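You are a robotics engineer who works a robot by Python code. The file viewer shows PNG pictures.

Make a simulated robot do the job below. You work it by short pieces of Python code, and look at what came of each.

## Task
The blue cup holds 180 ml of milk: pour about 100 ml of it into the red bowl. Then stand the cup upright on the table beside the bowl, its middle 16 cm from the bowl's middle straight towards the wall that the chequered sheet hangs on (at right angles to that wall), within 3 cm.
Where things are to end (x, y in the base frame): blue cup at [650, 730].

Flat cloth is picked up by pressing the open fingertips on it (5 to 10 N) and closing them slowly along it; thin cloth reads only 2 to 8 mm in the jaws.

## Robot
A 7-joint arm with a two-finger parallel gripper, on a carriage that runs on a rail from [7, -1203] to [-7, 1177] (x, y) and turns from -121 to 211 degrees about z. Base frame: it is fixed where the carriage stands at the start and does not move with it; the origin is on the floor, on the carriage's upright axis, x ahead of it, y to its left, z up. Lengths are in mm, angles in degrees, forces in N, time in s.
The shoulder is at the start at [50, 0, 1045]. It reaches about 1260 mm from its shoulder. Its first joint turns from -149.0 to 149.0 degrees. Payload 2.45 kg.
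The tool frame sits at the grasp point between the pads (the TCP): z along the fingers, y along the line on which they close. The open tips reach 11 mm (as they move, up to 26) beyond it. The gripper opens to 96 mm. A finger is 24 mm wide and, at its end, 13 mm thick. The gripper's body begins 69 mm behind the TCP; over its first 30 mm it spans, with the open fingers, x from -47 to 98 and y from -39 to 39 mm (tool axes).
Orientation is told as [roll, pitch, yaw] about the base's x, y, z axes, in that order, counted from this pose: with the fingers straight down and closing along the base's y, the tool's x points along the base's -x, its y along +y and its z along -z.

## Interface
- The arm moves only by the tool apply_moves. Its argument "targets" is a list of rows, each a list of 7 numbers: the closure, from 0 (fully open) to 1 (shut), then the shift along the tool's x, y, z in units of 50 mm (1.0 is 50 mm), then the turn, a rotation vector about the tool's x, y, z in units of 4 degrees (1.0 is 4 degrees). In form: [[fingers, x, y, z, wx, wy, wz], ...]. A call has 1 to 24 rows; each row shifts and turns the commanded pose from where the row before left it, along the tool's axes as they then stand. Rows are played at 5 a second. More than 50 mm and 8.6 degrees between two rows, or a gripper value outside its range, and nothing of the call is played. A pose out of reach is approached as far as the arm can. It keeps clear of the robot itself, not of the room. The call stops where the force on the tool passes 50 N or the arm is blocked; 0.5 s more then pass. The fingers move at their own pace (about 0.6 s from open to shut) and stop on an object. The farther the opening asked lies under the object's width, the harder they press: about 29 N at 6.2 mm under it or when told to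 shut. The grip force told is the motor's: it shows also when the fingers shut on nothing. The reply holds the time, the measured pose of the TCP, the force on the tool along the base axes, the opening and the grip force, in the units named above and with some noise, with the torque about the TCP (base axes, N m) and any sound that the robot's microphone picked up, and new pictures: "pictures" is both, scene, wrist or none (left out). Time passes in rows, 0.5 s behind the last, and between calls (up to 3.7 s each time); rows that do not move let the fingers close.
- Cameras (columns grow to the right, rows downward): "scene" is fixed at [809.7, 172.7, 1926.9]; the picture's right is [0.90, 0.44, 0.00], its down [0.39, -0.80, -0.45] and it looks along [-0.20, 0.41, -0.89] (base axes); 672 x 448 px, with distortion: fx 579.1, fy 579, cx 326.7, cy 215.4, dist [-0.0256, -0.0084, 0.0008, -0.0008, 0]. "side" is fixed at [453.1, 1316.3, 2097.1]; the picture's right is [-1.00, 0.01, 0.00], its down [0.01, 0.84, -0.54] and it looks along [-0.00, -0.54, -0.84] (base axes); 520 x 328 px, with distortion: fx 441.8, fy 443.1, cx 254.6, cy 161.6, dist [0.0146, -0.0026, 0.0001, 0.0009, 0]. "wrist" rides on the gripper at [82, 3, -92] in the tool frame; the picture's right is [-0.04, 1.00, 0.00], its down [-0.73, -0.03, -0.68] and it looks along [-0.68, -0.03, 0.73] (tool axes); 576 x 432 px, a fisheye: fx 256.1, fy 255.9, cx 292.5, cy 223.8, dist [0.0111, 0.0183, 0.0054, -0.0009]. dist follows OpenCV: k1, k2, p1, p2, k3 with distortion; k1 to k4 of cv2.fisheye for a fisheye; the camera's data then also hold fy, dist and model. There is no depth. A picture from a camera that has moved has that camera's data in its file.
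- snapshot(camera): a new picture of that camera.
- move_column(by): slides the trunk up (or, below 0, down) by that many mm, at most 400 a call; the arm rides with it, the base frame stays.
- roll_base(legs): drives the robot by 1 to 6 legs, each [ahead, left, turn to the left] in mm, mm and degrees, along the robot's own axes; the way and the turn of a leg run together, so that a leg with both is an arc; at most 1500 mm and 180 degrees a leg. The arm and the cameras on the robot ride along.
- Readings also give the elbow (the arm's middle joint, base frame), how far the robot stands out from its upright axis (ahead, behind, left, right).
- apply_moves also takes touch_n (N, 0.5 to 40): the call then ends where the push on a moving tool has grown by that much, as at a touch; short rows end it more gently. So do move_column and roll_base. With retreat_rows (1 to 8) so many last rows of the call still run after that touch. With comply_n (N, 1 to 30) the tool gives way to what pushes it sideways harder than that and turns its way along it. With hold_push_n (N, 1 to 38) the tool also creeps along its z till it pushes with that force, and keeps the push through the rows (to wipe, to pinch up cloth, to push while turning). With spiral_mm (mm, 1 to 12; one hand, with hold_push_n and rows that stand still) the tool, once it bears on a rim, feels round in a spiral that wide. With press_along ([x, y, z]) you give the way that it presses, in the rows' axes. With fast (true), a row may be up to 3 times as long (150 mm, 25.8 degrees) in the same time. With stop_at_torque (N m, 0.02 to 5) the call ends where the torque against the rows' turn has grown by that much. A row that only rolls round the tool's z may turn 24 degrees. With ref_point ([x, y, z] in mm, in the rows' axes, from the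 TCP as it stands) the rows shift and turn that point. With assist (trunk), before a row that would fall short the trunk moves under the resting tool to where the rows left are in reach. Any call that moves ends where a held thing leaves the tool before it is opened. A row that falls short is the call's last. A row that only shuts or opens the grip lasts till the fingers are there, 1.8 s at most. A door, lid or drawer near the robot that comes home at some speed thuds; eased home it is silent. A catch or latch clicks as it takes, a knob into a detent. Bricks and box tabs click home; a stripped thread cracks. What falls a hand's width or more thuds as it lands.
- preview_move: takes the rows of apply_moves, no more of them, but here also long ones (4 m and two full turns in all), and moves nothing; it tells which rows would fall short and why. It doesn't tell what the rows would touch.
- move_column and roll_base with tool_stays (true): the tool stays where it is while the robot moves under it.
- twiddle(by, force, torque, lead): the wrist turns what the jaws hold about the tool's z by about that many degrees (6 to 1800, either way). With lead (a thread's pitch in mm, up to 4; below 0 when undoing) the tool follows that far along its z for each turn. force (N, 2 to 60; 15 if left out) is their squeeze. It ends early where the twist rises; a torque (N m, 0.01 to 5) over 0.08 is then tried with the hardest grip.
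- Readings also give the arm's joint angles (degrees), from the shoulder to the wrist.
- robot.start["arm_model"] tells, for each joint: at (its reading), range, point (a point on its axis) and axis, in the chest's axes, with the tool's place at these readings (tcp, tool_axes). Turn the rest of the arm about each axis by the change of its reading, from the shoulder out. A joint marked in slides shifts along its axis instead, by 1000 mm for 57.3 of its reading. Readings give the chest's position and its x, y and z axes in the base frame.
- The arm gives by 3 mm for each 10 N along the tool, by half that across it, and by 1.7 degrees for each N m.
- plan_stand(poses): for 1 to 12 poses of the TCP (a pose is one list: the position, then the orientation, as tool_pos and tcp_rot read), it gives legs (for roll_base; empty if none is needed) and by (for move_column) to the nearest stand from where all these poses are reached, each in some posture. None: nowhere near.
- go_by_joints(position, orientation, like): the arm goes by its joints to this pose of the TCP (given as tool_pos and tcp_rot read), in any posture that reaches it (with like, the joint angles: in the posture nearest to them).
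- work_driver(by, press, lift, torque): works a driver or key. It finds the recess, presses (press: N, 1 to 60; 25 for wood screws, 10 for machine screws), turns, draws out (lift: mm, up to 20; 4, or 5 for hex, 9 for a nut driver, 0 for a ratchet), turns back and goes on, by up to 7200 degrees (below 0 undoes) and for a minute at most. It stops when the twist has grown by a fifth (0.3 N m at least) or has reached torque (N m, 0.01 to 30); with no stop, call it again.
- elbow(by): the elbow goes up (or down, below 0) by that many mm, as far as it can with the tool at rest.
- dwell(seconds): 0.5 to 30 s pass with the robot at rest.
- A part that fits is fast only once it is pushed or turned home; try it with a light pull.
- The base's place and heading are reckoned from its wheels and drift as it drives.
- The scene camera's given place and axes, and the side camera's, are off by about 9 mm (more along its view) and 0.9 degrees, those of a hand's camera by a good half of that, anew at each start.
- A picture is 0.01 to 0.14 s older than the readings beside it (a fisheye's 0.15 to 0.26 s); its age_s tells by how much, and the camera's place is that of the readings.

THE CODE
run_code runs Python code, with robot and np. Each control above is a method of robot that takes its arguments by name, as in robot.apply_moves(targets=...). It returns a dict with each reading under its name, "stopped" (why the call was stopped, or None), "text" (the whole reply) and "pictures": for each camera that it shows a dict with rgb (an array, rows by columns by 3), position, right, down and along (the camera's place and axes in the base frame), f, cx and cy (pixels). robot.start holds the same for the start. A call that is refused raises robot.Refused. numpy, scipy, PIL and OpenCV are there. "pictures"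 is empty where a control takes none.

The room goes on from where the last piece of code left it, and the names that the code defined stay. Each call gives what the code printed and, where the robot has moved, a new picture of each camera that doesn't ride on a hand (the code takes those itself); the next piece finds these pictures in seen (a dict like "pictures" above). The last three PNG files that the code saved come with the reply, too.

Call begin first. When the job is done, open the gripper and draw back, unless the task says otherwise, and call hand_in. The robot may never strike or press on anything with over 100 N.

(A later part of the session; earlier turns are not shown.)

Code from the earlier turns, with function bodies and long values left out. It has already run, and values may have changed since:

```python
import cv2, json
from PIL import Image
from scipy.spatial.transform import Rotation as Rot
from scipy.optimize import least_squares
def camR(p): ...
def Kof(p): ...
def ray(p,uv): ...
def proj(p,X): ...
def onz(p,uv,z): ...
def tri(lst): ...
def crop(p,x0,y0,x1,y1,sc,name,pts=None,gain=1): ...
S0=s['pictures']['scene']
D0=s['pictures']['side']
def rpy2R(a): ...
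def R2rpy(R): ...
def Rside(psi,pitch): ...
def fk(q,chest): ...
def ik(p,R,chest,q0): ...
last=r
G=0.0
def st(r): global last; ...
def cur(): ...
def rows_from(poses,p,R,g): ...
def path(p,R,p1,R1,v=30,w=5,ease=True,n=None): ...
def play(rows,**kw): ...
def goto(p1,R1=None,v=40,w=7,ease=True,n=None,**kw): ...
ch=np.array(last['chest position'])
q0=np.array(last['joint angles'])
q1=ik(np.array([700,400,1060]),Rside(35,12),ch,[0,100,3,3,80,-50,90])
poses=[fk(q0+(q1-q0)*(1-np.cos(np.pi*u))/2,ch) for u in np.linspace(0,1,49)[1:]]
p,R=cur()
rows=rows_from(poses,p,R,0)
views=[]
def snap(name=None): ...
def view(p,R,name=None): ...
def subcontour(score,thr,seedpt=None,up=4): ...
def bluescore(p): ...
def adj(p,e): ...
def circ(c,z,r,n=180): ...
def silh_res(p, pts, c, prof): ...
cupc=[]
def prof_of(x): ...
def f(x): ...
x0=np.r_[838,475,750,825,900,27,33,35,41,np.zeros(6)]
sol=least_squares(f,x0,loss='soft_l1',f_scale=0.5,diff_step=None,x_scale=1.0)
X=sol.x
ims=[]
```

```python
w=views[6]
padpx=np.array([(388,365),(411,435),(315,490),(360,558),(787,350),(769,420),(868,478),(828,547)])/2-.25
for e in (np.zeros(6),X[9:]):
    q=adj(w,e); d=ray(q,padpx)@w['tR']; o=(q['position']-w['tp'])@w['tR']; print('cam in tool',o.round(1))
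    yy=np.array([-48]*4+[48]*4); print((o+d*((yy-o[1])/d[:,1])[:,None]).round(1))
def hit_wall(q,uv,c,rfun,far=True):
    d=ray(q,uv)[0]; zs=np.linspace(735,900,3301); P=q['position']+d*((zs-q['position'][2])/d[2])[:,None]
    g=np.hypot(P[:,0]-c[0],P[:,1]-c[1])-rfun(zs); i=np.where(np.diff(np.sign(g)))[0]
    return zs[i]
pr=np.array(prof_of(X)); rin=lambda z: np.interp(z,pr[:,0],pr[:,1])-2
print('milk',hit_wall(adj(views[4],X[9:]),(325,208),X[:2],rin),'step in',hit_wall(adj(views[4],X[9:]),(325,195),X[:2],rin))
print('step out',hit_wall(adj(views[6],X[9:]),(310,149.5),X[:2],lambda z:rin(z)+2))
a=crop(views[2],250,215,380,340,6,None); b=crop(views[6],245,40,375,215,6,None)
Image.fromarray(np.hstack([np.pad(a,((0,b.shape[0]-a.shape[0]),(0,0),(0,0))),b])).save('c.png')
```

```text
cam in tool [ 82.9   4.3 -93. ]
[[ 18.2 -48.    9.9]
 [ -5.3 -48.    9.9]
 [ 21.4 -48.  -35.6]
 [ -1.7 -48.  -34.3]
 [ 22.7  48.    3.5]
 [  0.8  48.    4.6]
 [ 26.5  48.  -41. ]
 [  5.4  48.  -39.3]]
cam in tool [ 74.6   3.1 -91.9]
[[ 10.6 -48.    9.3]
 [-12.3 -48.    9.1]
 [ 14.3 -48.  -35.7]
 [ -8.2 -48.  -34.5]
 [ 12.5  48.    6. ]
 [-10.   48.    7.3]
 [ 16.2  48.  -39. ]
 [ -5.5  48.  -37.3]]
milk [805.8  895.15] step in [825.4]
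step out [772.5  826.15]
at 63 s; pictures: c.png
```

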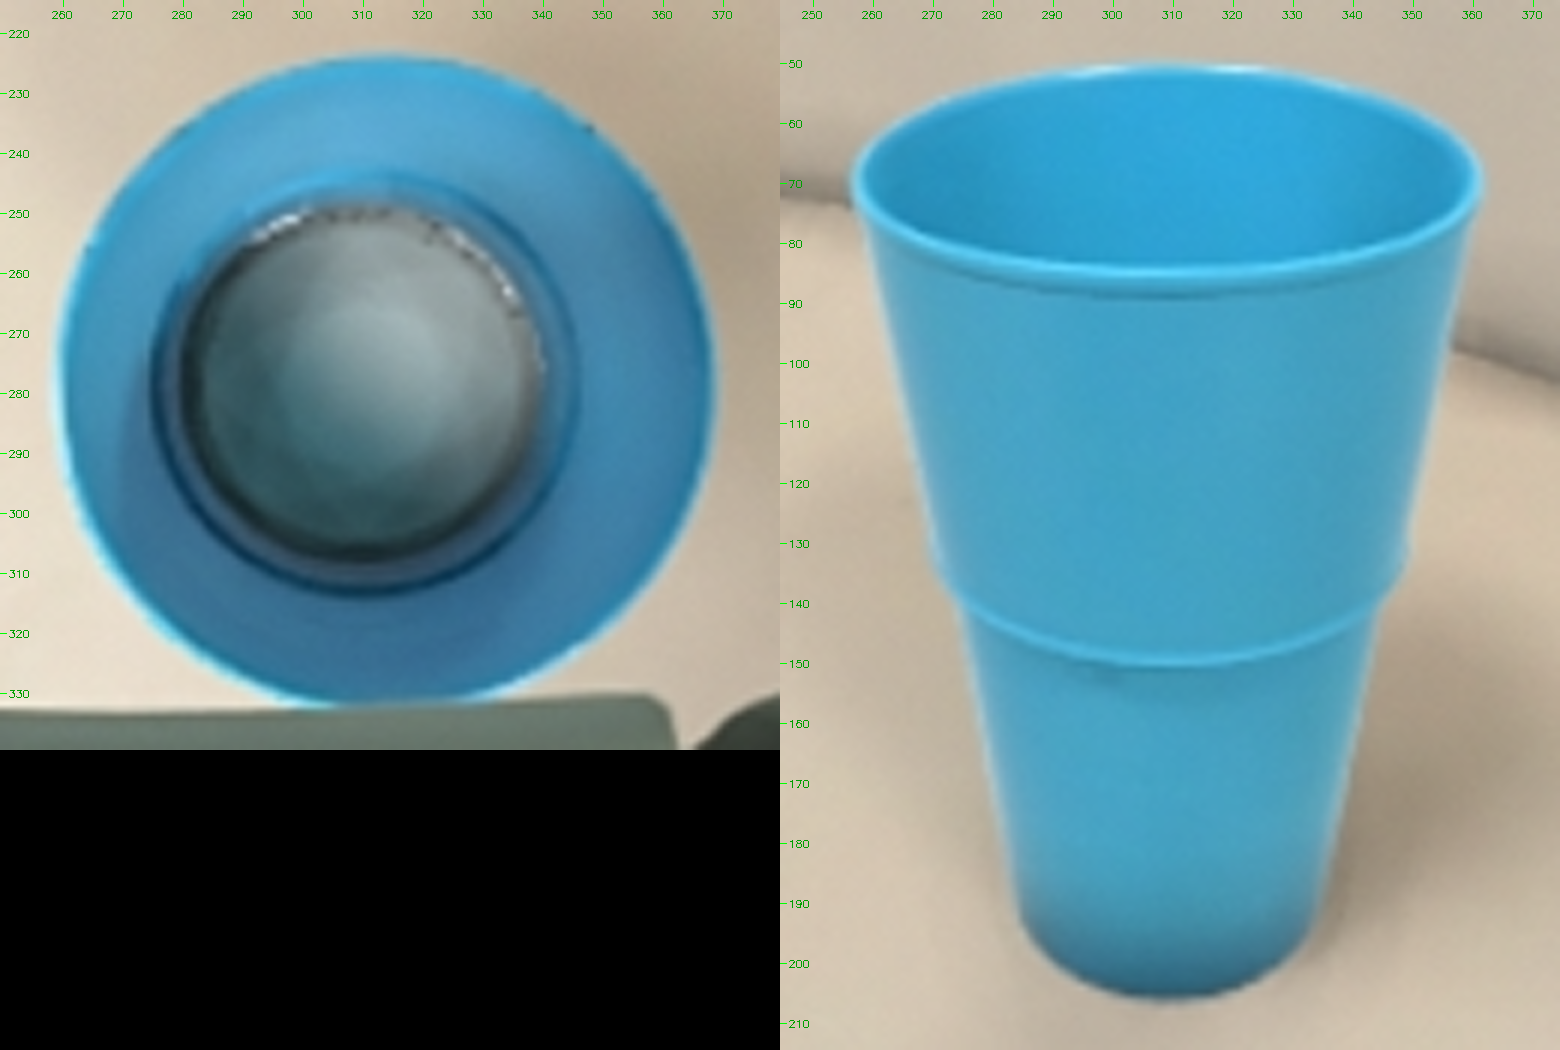

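```python
goto((735,420,980),Rside(40,12))
view((600,700,960),Rside(90,12),'b1.png')
view((500,720,920),Rside(105,32),'b2.png')
view((560,640,900),Rside(110,12),'b3.png')
```

```text
t 65.0 stop None pos [734.5, 419.2, 980.3] rot [1.1, 78.0, -139.0] F [0.2, -0.5, 0.6] gap 96.1 0.0 q [7.8, 88.0, 2.0, 2.0, 75.6, -48.5, 97.9] []
t 68.0 stop None pos [600.7, 699.3, 960.6] rot [1.1, 78.1, -89.1] F [0.2, -0.4, -0.8] gap 96.1 0.2 q [-13.6, 86.0, 3.1, 3.1, 78.8, -75.9, 88.6] []
t 68.5 stop None pos [600.5, 699.7, 960.8] rot [1.1, 78.1, -89.1] F [-0.11, 0.16, -0.03] gap 96.1 0.1 q [-13.6, 86.0, 3.1, 3.1, 78.8, -75.8, 88.6] []
t 70.2 stop None pos [501.1, 719.6, 918.3] rot [-0.6, 58.3, -75.3] F [0.1, 0.6, -0.7] gap 96.1 0.0 q [-20.5, 88.8, 2.1, 2.1, 58.1, -85.2, 91.9] []
t 70.7 stop None pos [501.1, 719.6, 918.4] rot [-0.7, 58.2, -75.3] F [-0.07, 0.01, -0.3] gap 96.1 0.1 q [-20.5, 88.8, 2.1, 2.1, 58.1, -85.3, 91.9] []
t 72.3 stop None pos [558.3, 637.0, 904.2] rot [1.5, 77.8, -68.7] F [0.0, -0.1, -0.1] gap 96.1 0.0 q [-8.2, 80.8, 3.9, 3.9, 75.8, -99.4, 78.0] []
t 72.8 stop None pos [558.5, 637.2, 904.2] rot [1.3, 77.9, -69.1] F [-0.19, 0.07, 0.16] gap 96.1 0.0 q [-8.2, 80.8, 3.9, 3.9, 75.9, -99.3, 78.1] []
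at 73 s; pictures: scene, side, b1.png, b2.png, b3.png
```

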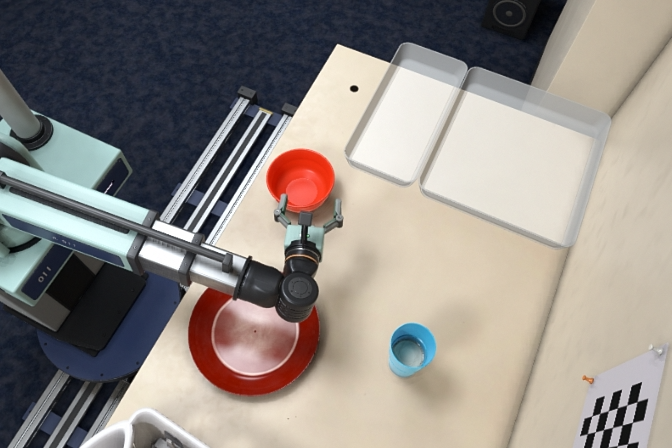

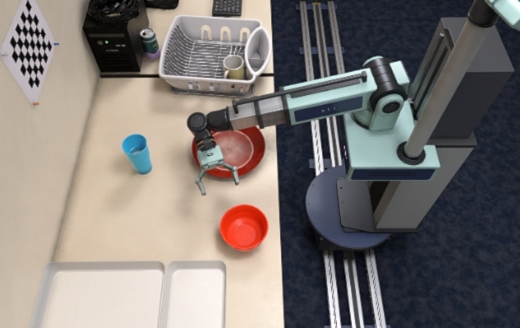

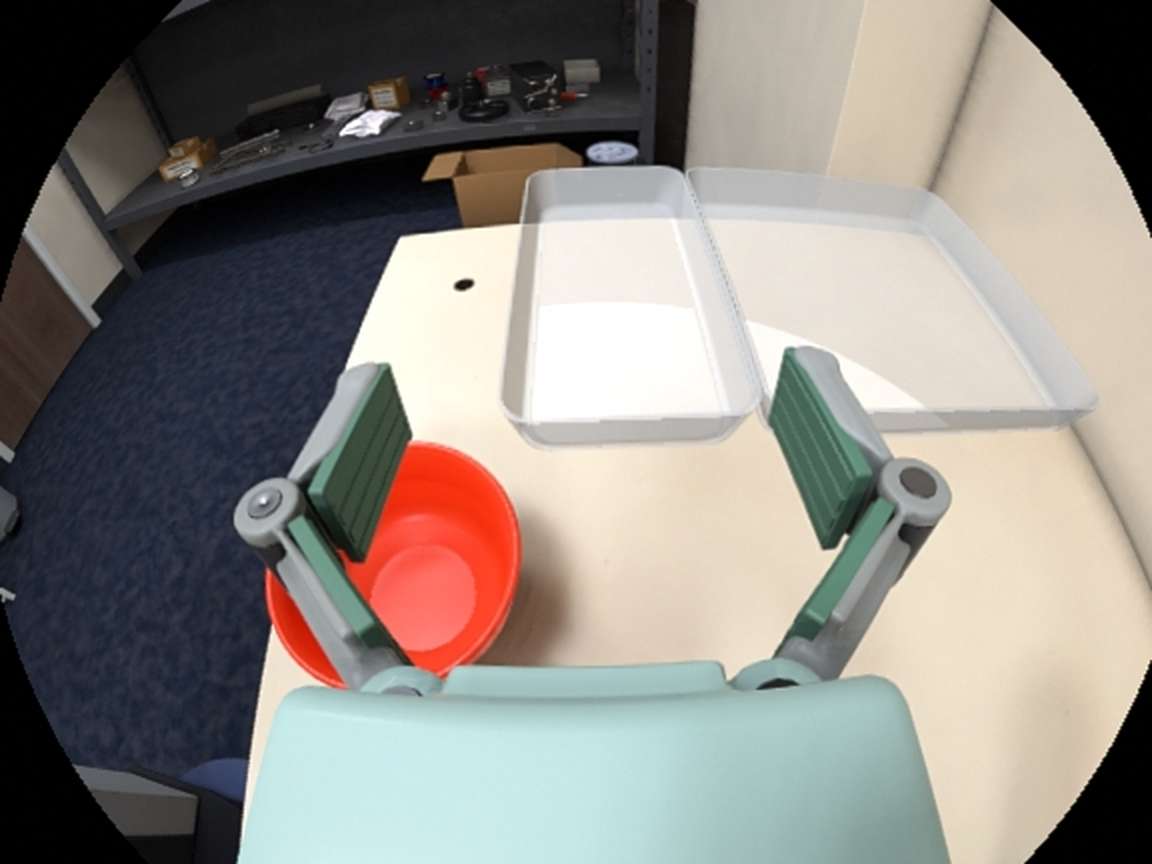

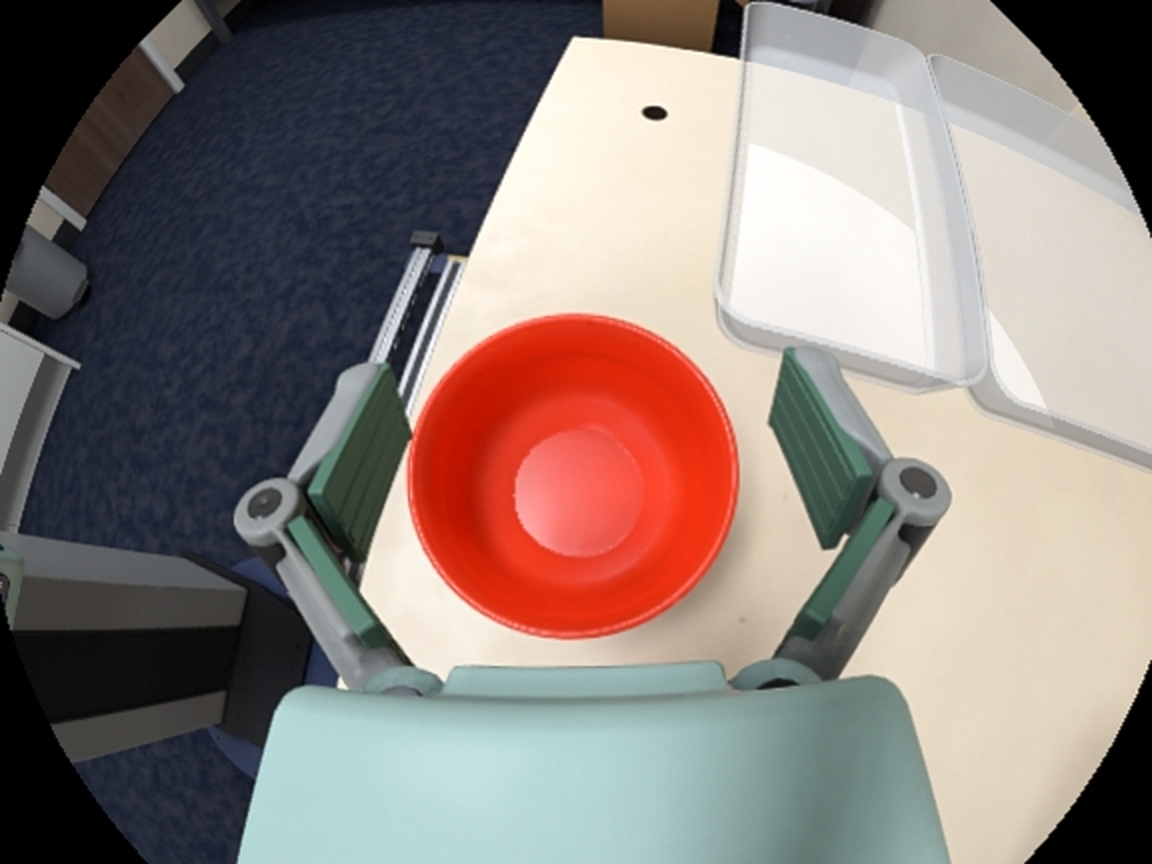

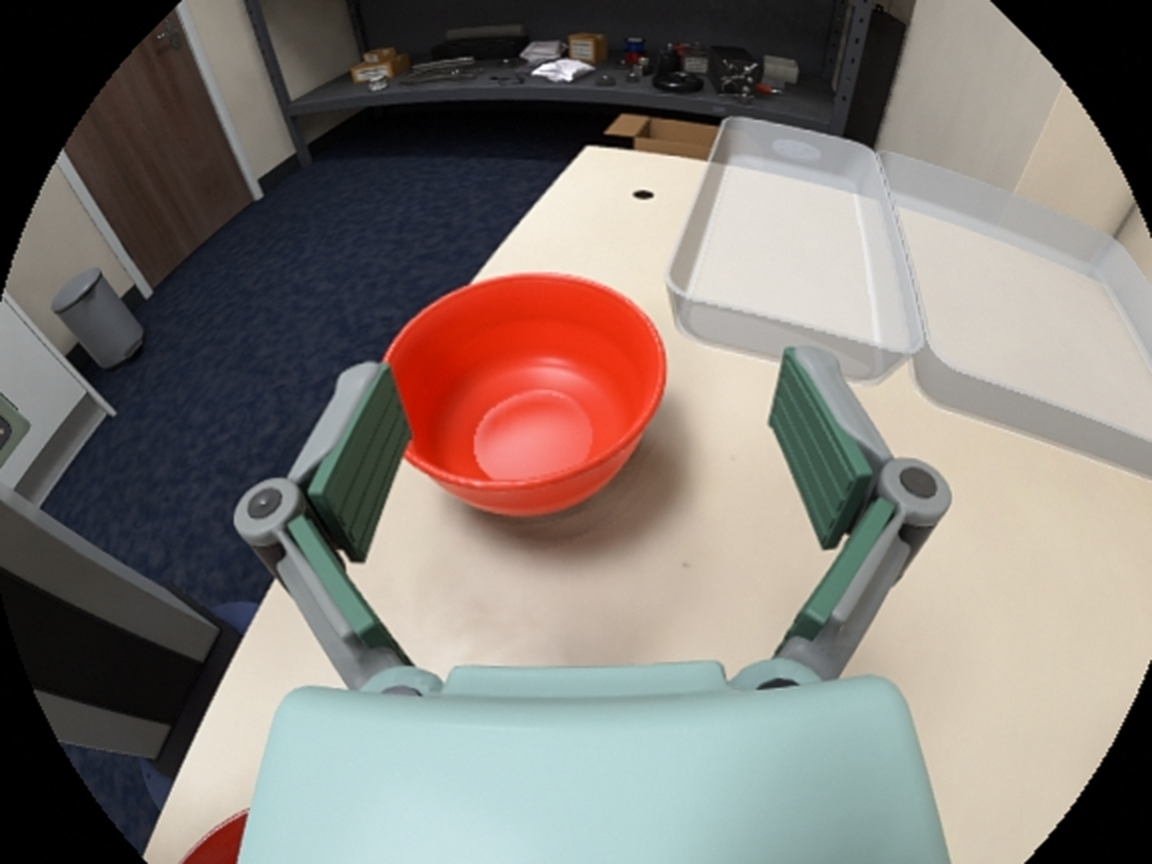

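```python
def redscore(p):
    a=p['rgb'].astype(float); return a[...,0]-a[...,1]
bc=[]
for i in (7,8,9):
    c=subcontour(redscore(views[i]),95)[::8]
    if i==7: c=c[((c[:,0]>210)&(c[:,1]<290))]
    if i==8: c=c[c[:,0]>208]
    if i==9: c=c[(c[:,0]>210)&(c[:,1]<195)]
    bc.append(c)
def rim_res(p,pts,c,z,r):
    P=onz(p,pts,z); return (np.hypot(P[:,0]-c[0],P[:,1]-c[1])-r)/np.linalg.norm(P-p['position'],axis=1)*p['f']
floorpx={7:np.array([(425,545),(474,588),(372,598),(440,649)])/2-.25,8:np.array([(514,494),(578,427),(644,490),(578,556)])/2-.25,9:np.array([(473,443),(534,391),(593,436)])/2-.25}
def prof2(x): return [(x[2],x[5]),(x[3]-2,x[6]),(x[3]+1,x[7]),(x[4],x[8])]
def f(x):
    e=x[9:15]; out=[silh_res(adj(w,e),c,x[:2],prof2(x))*0.3 for w,c in zip(views[:7],cupc)]
    out+=[rim_res(adj(views[i],e),c,x[15:17],x[17],x[18])*0.3 for i,c in zip((7,8,9),bc)]
    out+=[rim_res(adj(views[i],e),c,x[15:17],x[19],x[20])*0.5 for i,c in floorpx.items()]
    out+=[rim_res(adj(views[6],e),[(310,150)],x[:2],x[3]+1,x[7])]
    w=views[6]; q=adj(w,e); d=ray(q,padpx)@w['tR']; o=(q['position']-w['tp'])@w['tR']; P=o+d*((yy-o[1])/d[:,1])[:,None]
    out+=[(P[:4]-P[4:])[:,[0,2]].ravel()*0.7,[P[:,0].mean()*0.5]]
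    return np.concatenate(out+[e[:3]/3,e[3:]/0.4])
x0=np.r_[X,488,730,815,75,745,35]; x0[3]=825
sol=least_squares(f,x0,loss='soft_l1',f_scale=0.5); X=sol.x; np.set_printoptions(suppress=True,linewidth=150); print(X.round(2))
E=X[9:15]; CUP=X[:2].copy(); BOWL=X[15:17].copy(); ZB=X[17]; RB=X[18]; ZT=X[2]; H=X[4]-X[2]
pr=np.array(prof2(X)); pr[:,0]-=ZT; print(pr)
def cupgrid(wall=2.0,floor=3):
    g=np.arange(-42,42.1,0.75); hh=np.arange(floor+.375,H,0.75)
    x,y,h=np.meshgrid(g,g,hh,indexing='ij'); m=np.hypot(x,y)<np.interp(h,pr[:,0],pr[:,1])-wall
    return x[m],h[m],pr[-1,1]-wall
for wall in (1.5,2.5):
    gx,gh,rl=cupgrid(wall); dv=.75**3/1000
    print('wall',wall,'cap',len(gx)*dv,'level180',np.sort(gh)[int(180/dv)],'level80',np.sort(gh)[int(80/dv)])
    print([(t,round(((gh-H)*np.cos(np.radians(t))-(gx-rl)*np.sin(np.radians(t))<0).sum()*dv)) for t in range(54,84,2)])
```

```text
[850.37 467.   741.52 824.62 886.9   28.35  35.06  36.24  41.6   -1.77   5.53   6.43  -0.23   0.19   0.37 486.1  727.41 812.15  74.83 746.84  36.61]
[[  0.          28.34572683]
 [ 81.09978448  35.06098929]
 [ 84.09978448  36.23972965]
 [145.37756716  41.59931796]]
wall 1.5 cap 508.17965625 level180 67.125 level80 34.875
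[(54, 274), (56, 260), (58, 244), (60, 227), (62, 209), (64, 188), (66, 166), (68, 143), (70, 120), (72, 98), (74, 77), (76, 57), (78, 39), (80, 23), (82, 10)]
wall 2.5 cap 478.70409374999997 level180 71.625 level80 36.375
[(54, 262), (56, 248), (58, 234), (60, 218), (62, 201), (64, 182), (66, 161), (68, 139), (70, 117), (72, 96), (74, 75), (76, 56), (78, 38), (80, 23), (82, 10)]
at 73 s; pictures: none, as the robot has not moved
```

```python
# plate rim height from two wrist views
pc=subcontour(redscore(views[6])*(np.arange(432)[:,None]>312)*(np.arange(576)[None]>45),35)
pts=np.array([(108,800),(140,735),(180,685),(230,650),(290,631),(420,637),(470,652)])/2
for z in (755,765,775):
    P=onz(adj(views[6],E),pts,z); so=least_squares(lambda x:np.hypot(P[:,0]-x[0],P[:,1]-x[1])-x[2],[545,400,130]); print(z,so.x.round(1))
PSI=38; PIT=10; Rg=Rside(PSI,PIT); ZG=ZT+70
ap=np.array([np.cos(np.radians(PSI)),np.sin(np.radians(PSI)),0])
Pg=np.r_[CUP,ZG]+3*ap; print(Pg)
goto((640,560,960),Rside(80,12))
goto(Pg-95*ap+[0,0,130],Rg)
view(Pg-85*ap+[0,0,25],Rg,'w.png')
```

```text
755 [543.5 398.  138.6]
765 [549.9 396.1 131.9]
775 [556.3 394.3 125.2]
[852.73384172 468.85087276 811.52297666]
t 74.7 stop None pos [642.4, 562.3, 959.3] rot [0.2, 77.6, -99.5] F [0.6, 0.4, 0.6] gap 96.1 0.1 q [0.1, 86.0, 2.8, 2.8, 78.1, -80.0, 88.0] []
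t 77.3 stop None pos [776.8, 411.2, 940.3] rot [-1.2, 80.1, -143.3] F [0.5, 0.1, -0.5] gap 96.1 0.1 q [7.6, 83.2, 3.1, 3.1, 82.6, -45.4, 90.5] []
t 78.9 stop None pos [786.4, 415.2, 835.0] rot [-1.1, 80.2, -143.3] F [0.3, -0.1, 0.1] gap 96.1 0.1 q [7.0, 73.3, 4.0, 4.0, 92.8, -44.4, 76.4] []
t 79.4 stop None pos [786.4, 415.0, 835.0] rot [-1.1, 80.1, -143.3] F [-0.02, 0.08, -0.28] gap 96.1 0.0 q [7.0, 73.4, 4.0, 4.0, 92.7, -44.4, 76.6] []
at 79 s; pictures: scene, side, w.png
```

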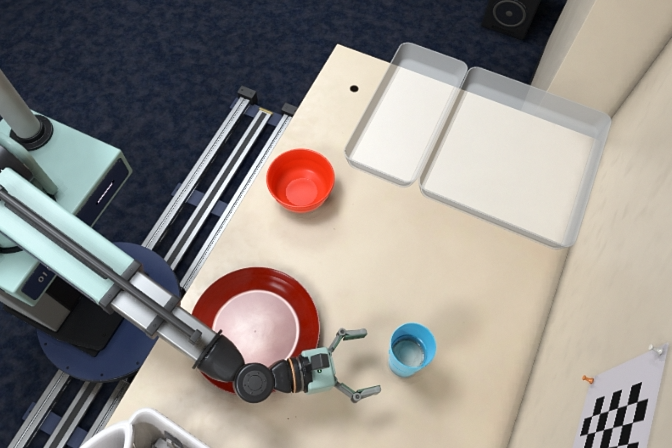

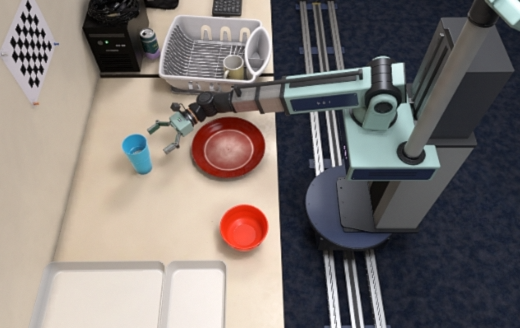

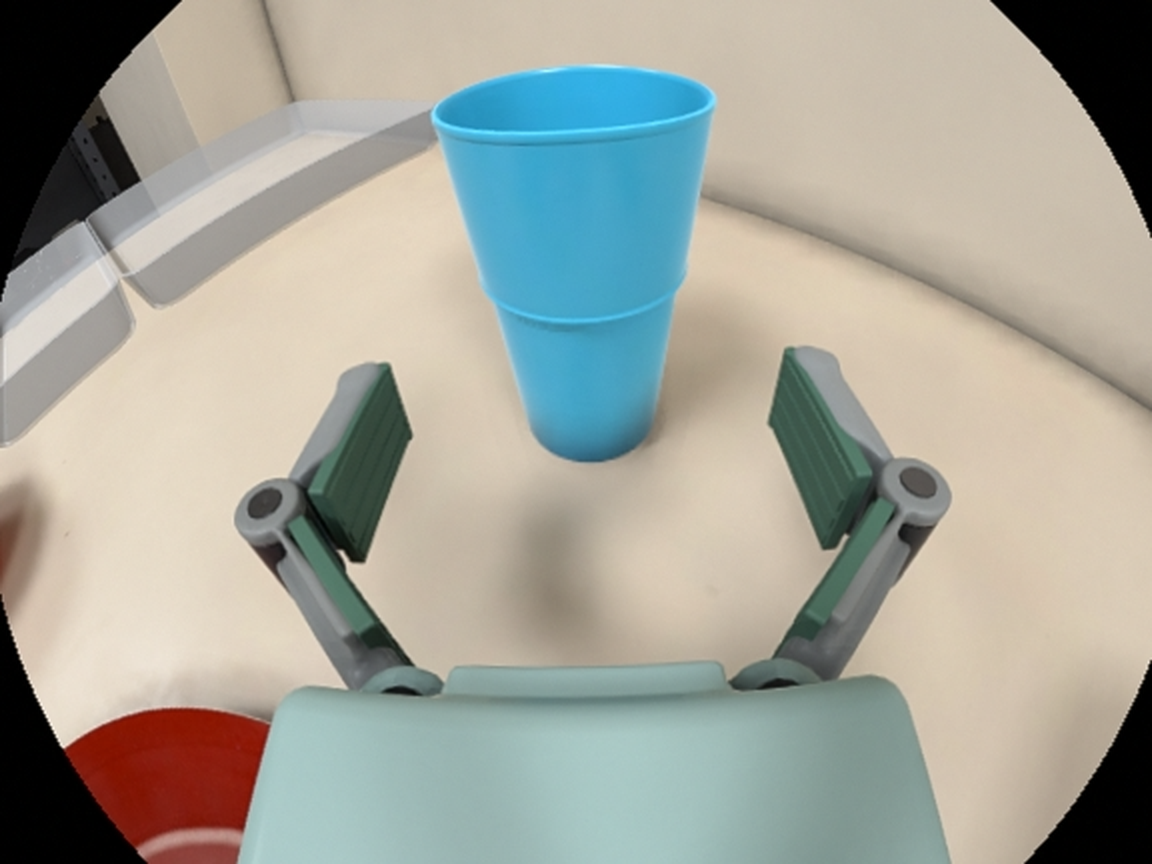

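```python
def locate_cup(w,c0,z0=ZT,ymax=326):
    c=subcontour(bluescore(w),35)[::8]; c=c[(c[:,1]<ymax)&(c[:,1]>2)]; q=adj(w,E)
    so=least_squares(lambda x:silh_res(q,c,x[:2],[(z0+x[2]+h,r) for h,r in pr]),np.r_[c0,0],loss='soft_l1',f_scale=0.5)
    return so.x,np.median(np.abs(so.fun))
print(locate_cup(views[-1],CUP))
r=goto(Pg-40*ap+[0,0,6],Rg,v=10,touch_n=3)
if not r['stopped']:
    st(robot.dwell(seconds=.5)); w=snap(); print(locate_cup(w,CUP))
    r=goto(Pg-4*ap,Rg,v=8,touch_n=3)
st(robot.dwell(seconds=2)); w=snap('w.png')
```

```text
(array([850.49113269, 466.88323442,  -0.95566063]), np.float64(0.24749277290489788))
t 82.0 stop None pos [819.3, 445.9, 818.2] rot [0.6, 79.9, -141.1] F [0.2, -0.4, -0.1] gap 96.1 0.1 q [3.9, 72.7, 5.0, 5.0, 94.3, -41.7, 75.1] []
t 82.5 stop None pos [819.4, 446.2, 818.0] rot [0.6, 79.8, -141.1] F [0.17, -0.12, -0.03] gap 96.1 0.0 q [3.9, 72.7, 5.0, 5.0, 94.3, -41.6, 75.1] []
(array([851.63196905, 466.58978231,  -1.09857541]), np.float64(0.27239961984048455))
t 84.8 stop None pos [850.7, 466.8, 813.2] rot [0.6, 79.9, -141.3] F [0.4, 0.5, 0.2] gap 96.1 0.0 q [1.8, 73.0, 5.8, 5.8, 94.8, -39.7, 75.3] []
t 86.8 stop None pos [850.7, 466.8, 813.2] rot [0.5, 79.9, -141.3] F [-0.08, -0.14, -0.03] gap 96.1 0.0 q [1.8, 73.0, 5.8, 5.8, 94.8, -39.7, 75.3] []
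at 87 s; pictures: scene, side, w.png
```

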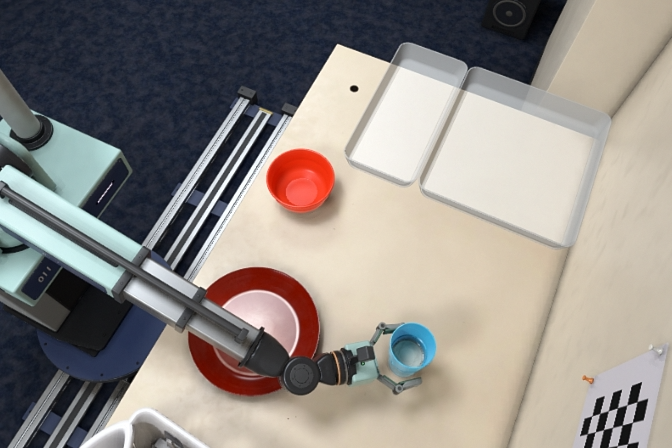

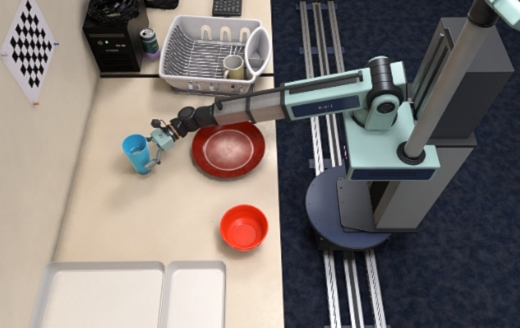

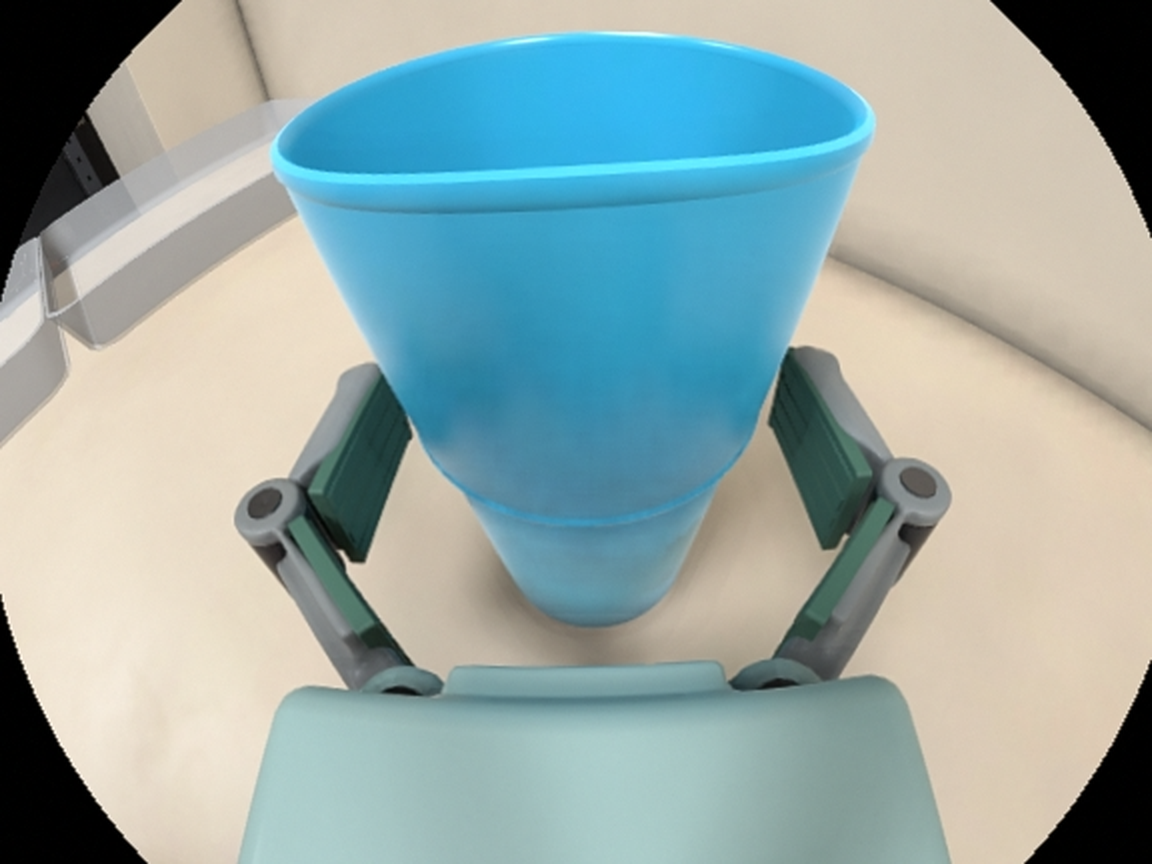

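```python
print(locate_cup(views[-1],CUP))
r=goto(np.r_[CUP+np.array([0.4,-0.2])+2.5*ap[:2],809],None,v=2,touch_n=3)
r=robot.dwell(seconds=20); st(r); F_empty=r['mean force']
def grip(g,n=1):
    global G
    rows=[[float(G+(g-G)*(i+1)/n),0,0,0,0,0,0] for i in range(n)]+[[float(g),0,0,0,0,0,0]]*2
    G=g; return play(rows)
grip(0.2,3); snap('w1.png')
grip(0.26,1)
grip(0.31,1); snap('w2.png')
```

```text
(array([851.1575158 , 467.59243244,  -0.93586798]), np.float64(0.39716154536019116))
t 88.0 stop None pos [852.1, 468.7, 808.6] rot [0.5, 79.9, -141.3] F [0.3, -0.2, 0.7] gap 96.1 0.0 q [1.7, 72.7, 5.9, 5.9, 95.2, -39.6, 74.8] []
t 108.0 stop None pos [852.2, 468.7, 808.5] rot [0.5, 79.9, -141.3] F [0.04, 0.02, 0.06] gap 96.1 0.1 q [1.7, 72.6, 5.9, 5.9, 95.2, -39.6, 74.8] []
t 109.5 stop None pos [852.2, 468.7, 808.5] rot [0.5, 79.9, -141.3] F [-0.02, 0.41, -0.13] gap 77.3 0.2 q [1.7, 72.7, 5.9, 5.9, 95.2, -39.6, 74.8] []
t 110.5 stop None pos [852.2, 468.7, 808.6] rot [0.5, 79.9, -141.3] F [0.18, 0.07, 0.25] gap 71.6 1.2 q [1.7, 72.7, 5.9, 5.9, 95.2, -39.6, 74.8] []
t 111.7 stop None pos [852.1, 468.7, 808.8] rot [0.5, 79.9, -141.4] F [0.17, -0.13, 0.65] gap 69.6 15.4 q [1.7, 72.7, 5.9, 5.9, 95.2, -39.6, 74.8] []
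at 112 s; pictures: scene, side, w1.png, w2.png
```

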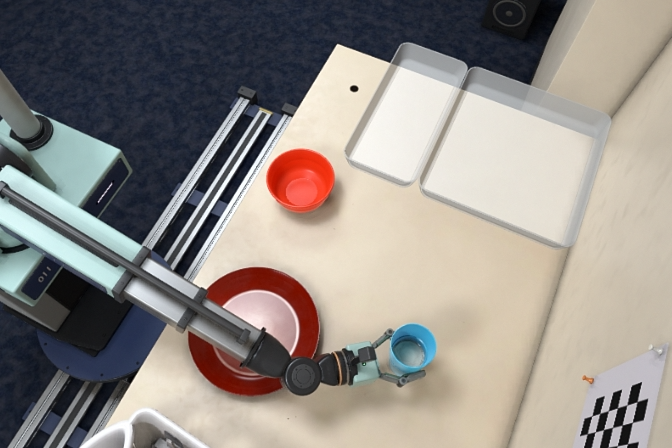

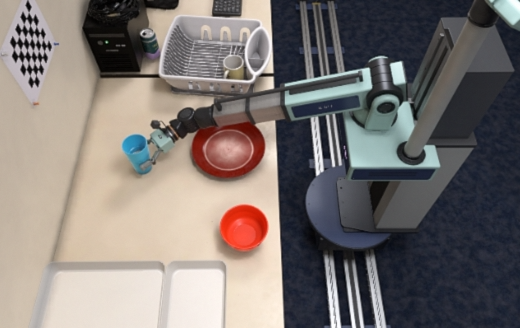

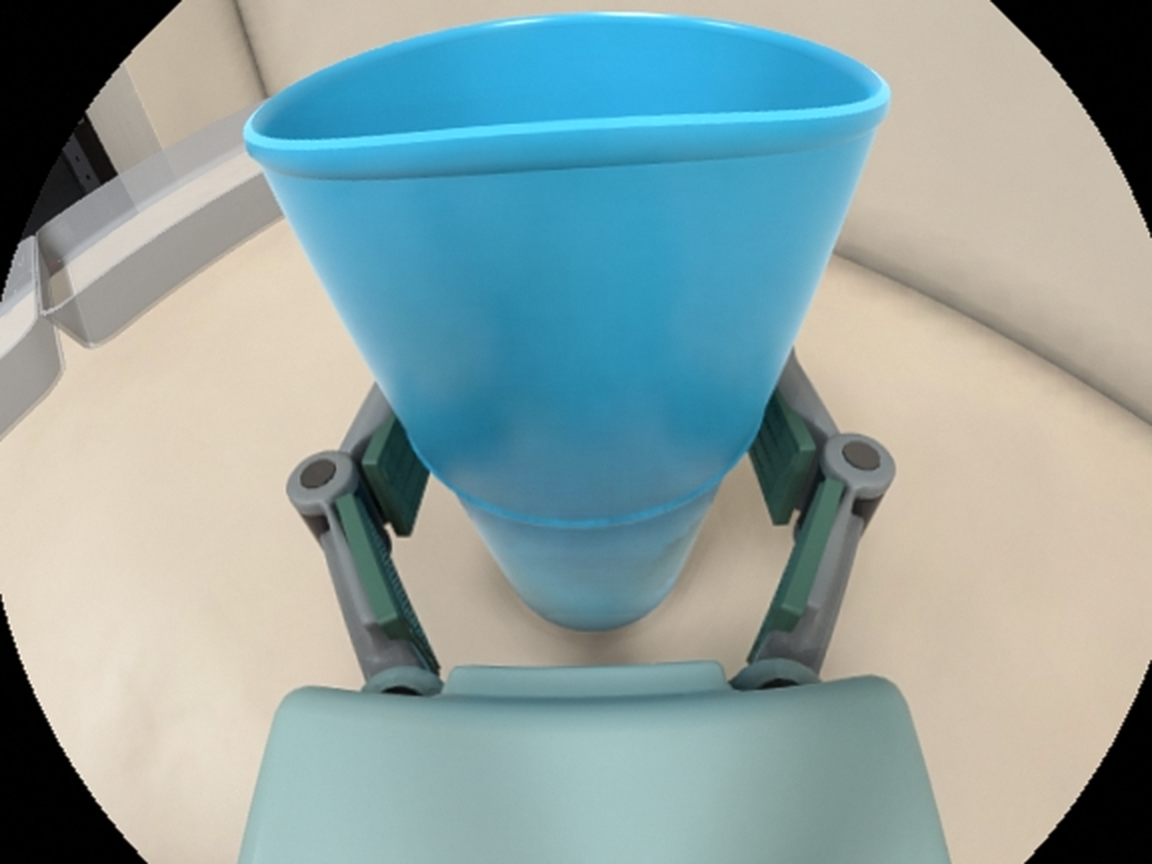

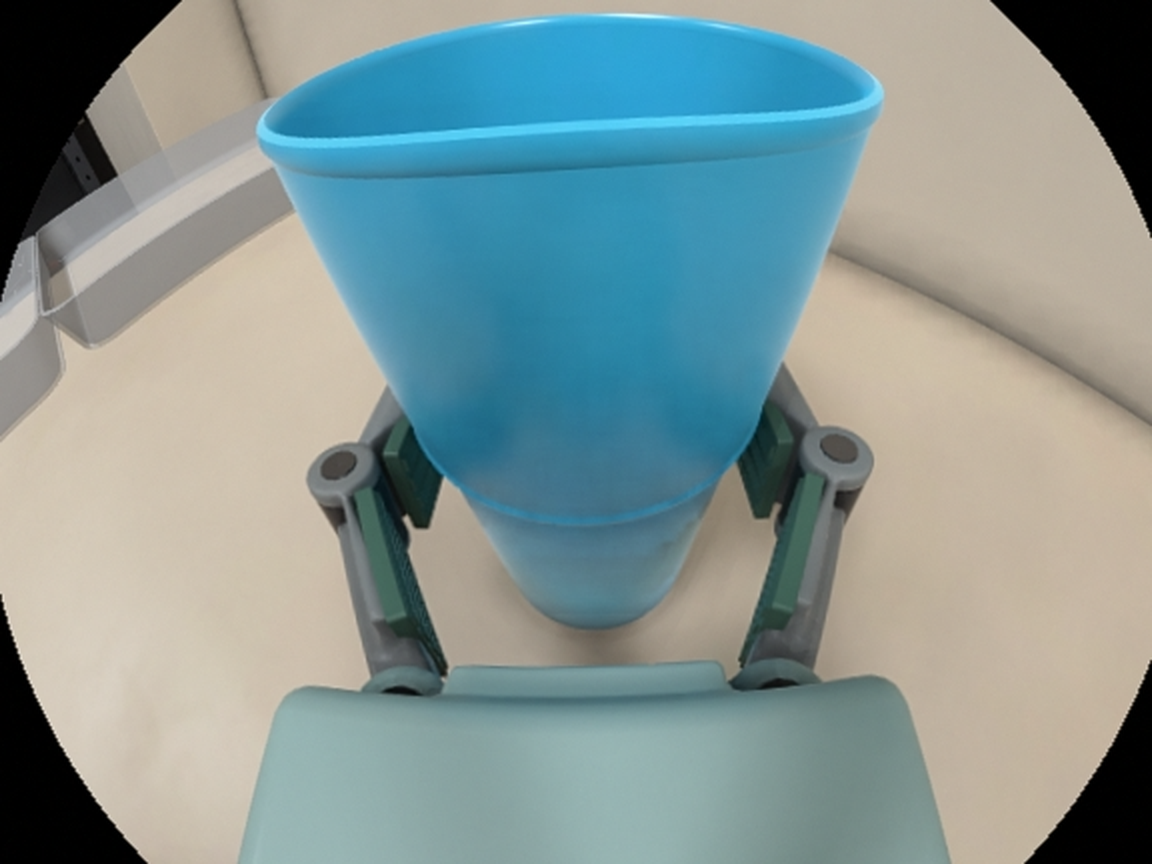

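```python
grip(0.343,1); wg=snap(); Pgrasp,Rgrasp=cur()
def cup_in_view(w,x0=None):
    # full pose of the cup (base centre + axis) from its outline
    c=subcontour(bluescore(w),35)[::8]; c=c[(c[:,1]<326)&(c[:,1]>2)]
    c=c[~((c[:,1]>170)&(c[:,1]<245))]
    q=adj(w,E)
    def ff(x):
        Rc=w['tR']@Rot.from_rotvec(np.radians([0,x[3],x[4]])).as_matrix()@RCT   # cup axes in base
        o=w['tp']+w['tR']@x[:3]
        qq=dict(q); qq['position']=Rc.T@(q['position']-o)
        for k in ('right','down','along'): qq[k]=Rc.T@q[k]
        return silh_res(qq,c,(0,0),[tuple(v) for v in pr])
    so=least_squares(ff,x0 if x0 is not None else np.r_[OCT,0,0],loss='soft_l1',f_scale=0.5)
    return so.x,np.median(np.abs(so.fun))
RCT=Rside(0,10).T   # nominal cup axes in tool frame
OCT=Rgrasp.T@(np.r_[CUP,ZT]-Pgrasp); print(OCT)
print('open',cup_in_view(views[-3])); print('gripped',cup_in_view(wg))
p,R=cur(); goto(p+[0,0,30],None,v=8)
r=robot.dwell(seconds=1); r=robot.dwell(seconds=20); st(r); w=snap('w.png'); print('lifted',cup_in_view(w))
```

```text
t 112.7 stop None pos [851.9, 468.6, 808.9] rot [0.1, 79.9, -141.7] F [-0.11, 0.23, 0.17] gap 68.8 25.6 q [1.7, 72.7, 5.9, 5.9, 95.2, -39.6, 74.9] []
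[-66.71696334   0.28735119   9.66004981]
open (array([-67.38606099,   0.57553986,  12.28216508,   0.66314466,   0.01208561]), np.float64(0.2657147791628721))
gripped (array([-67.53495475,   1.1916299 ,  14.99593602,   0.56008704,  -0.11537375]), np.float64(0.34648891810202986))
t 114.5 stop None pos [851.1, 466.4, 840.1] rot [0.8, 80.3, -141.0] F [-0.4, 0.1, 1.4] gap 72.1 25.7 q [1.7, 75.1, 5.7, 5.7, 93.0, -39.5, 78.0] []
t 135.5 stop None pos [851.0, 466.5, 840.0] rot [0.5, 80.4, -141.4] F [0.31, -0.08, 1.97] gap 72.8 25.8 q [1.7, 75.1, 5.7, 5.7, 92.9, -39.5, 78.1] []
lifted (array([-53.73184679,  -1.29910499,   5.68202357, -20.69392187,   0.35245124]), np.float64(5.825989782039567))
at 136 s; pictures: scene, side, w.png
```

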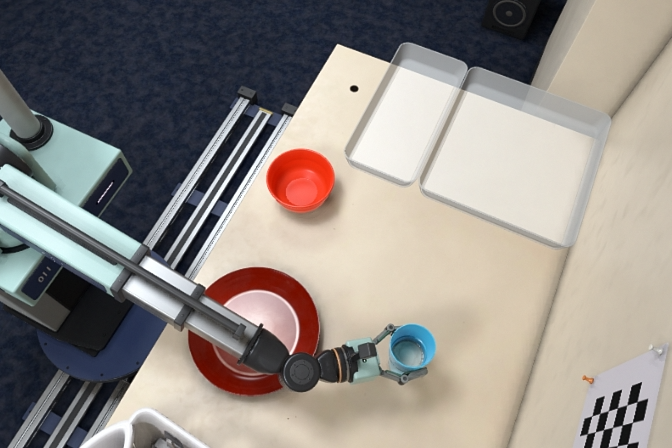

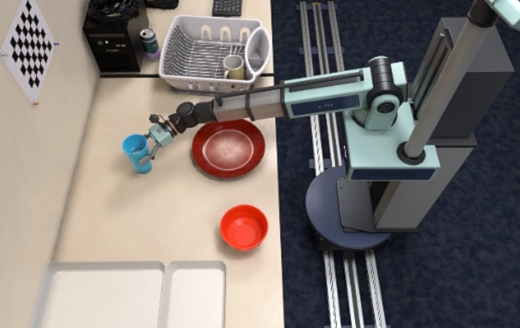

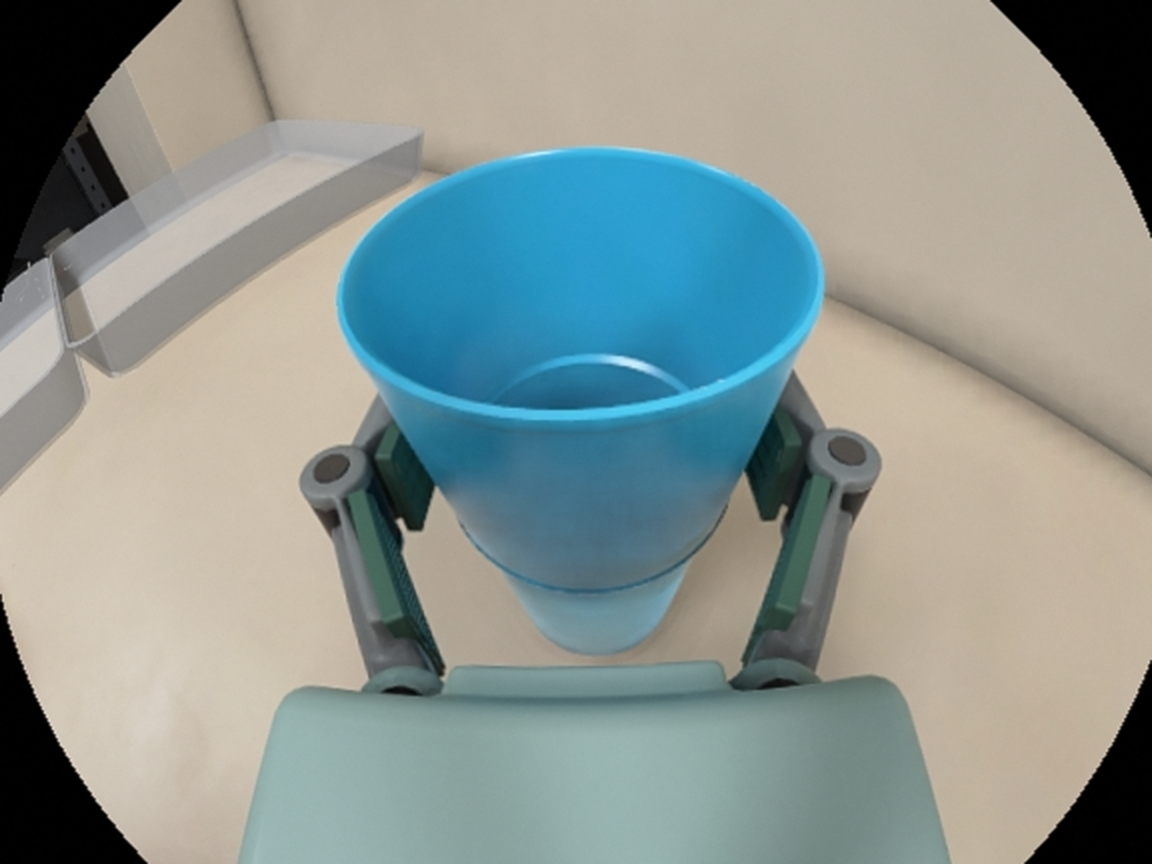

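```python
w=views[-1]
print(locate_cup(w,CUP,ymax=170))
x,res=cup_in_view(w,np.r_[w['tR'].T@(np.r_[CUP,ZT]-w['tp']),0,0]); print(x,res,'base in world',w['tp']+w['tR']@x[:3])
for k in (-2,-3):
    ww=views[k]; x,res=cup_in_view(ww); print(x,res,'base in world',ww['tp']+ww['tR']@x[:3])
r=robot.dwell(seconds=5); print(r['text'])
a=crop(seen['side'],105,110,195,190,8,None); b=crop(D0,105,110,195,190,8,None)
Image.fromarray(np.hstack([a,b])).save('c.png')
a=crop(seen['scene'],350,310,450,400,7,None); b=crop(S0,350,310,450,400,7,None)
Image.fromarray(np.hstack([a,b])).save('d.png')
```

```text
(array([851.91301582, 467.01424941,  -2.23569491]), np.float64(0.477944420626648))
[-98.92179319  -1.10160742  26.05078393   3.06719525   0.47925612] 2.014987610094928 base in world [857.64254596 472.92130495 738.11760959]
[-67.53495475   1.1916299   14.99593602   0.56008704  -0.11537375] 0.34648891810202986 base in world [854.94481771 469.45287132 739.78220281]
[-67.56449589   1.00822457  14.697319     0.80978752   0.00715184] 0.3347294870004933 base in world [854.850163   469.44128285 739.7067593 ]
t: 140.5
tool_pos: [851.0, 466.5, 840.0]
tcp_rot: [0.5, 80.4, -141.4]
force: [0.3, -0.3, 1.1]
mean force: [0.16, -0.02, 1.88]
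ft_torque: [0.02, 0.01, 0.0]
finger_gap: 72.8
finger_force: 25.6
joint angles: [1.7, 75.1, 5.7, 5.7, 92.9, -39.5, 78.1]
elbow: [584.7, 338.3, 901.1]
trunk travel left (down, up): [-550.0, 160.0]
robot x, y, heading: [2.2, 355.5, -0.2]
stands out: [900.0, 267.0, 1031.0, 1771.0]
chest position: [-1.6, 357.1, 1044.2]
chest axes: [[1.0, -0.0044, 0.0001], [0.0044, 1.0, 0.0], [-0.0001, 0.0, 1.0]]
at 141 s; pictures: scene, side, c.png, d.png
```

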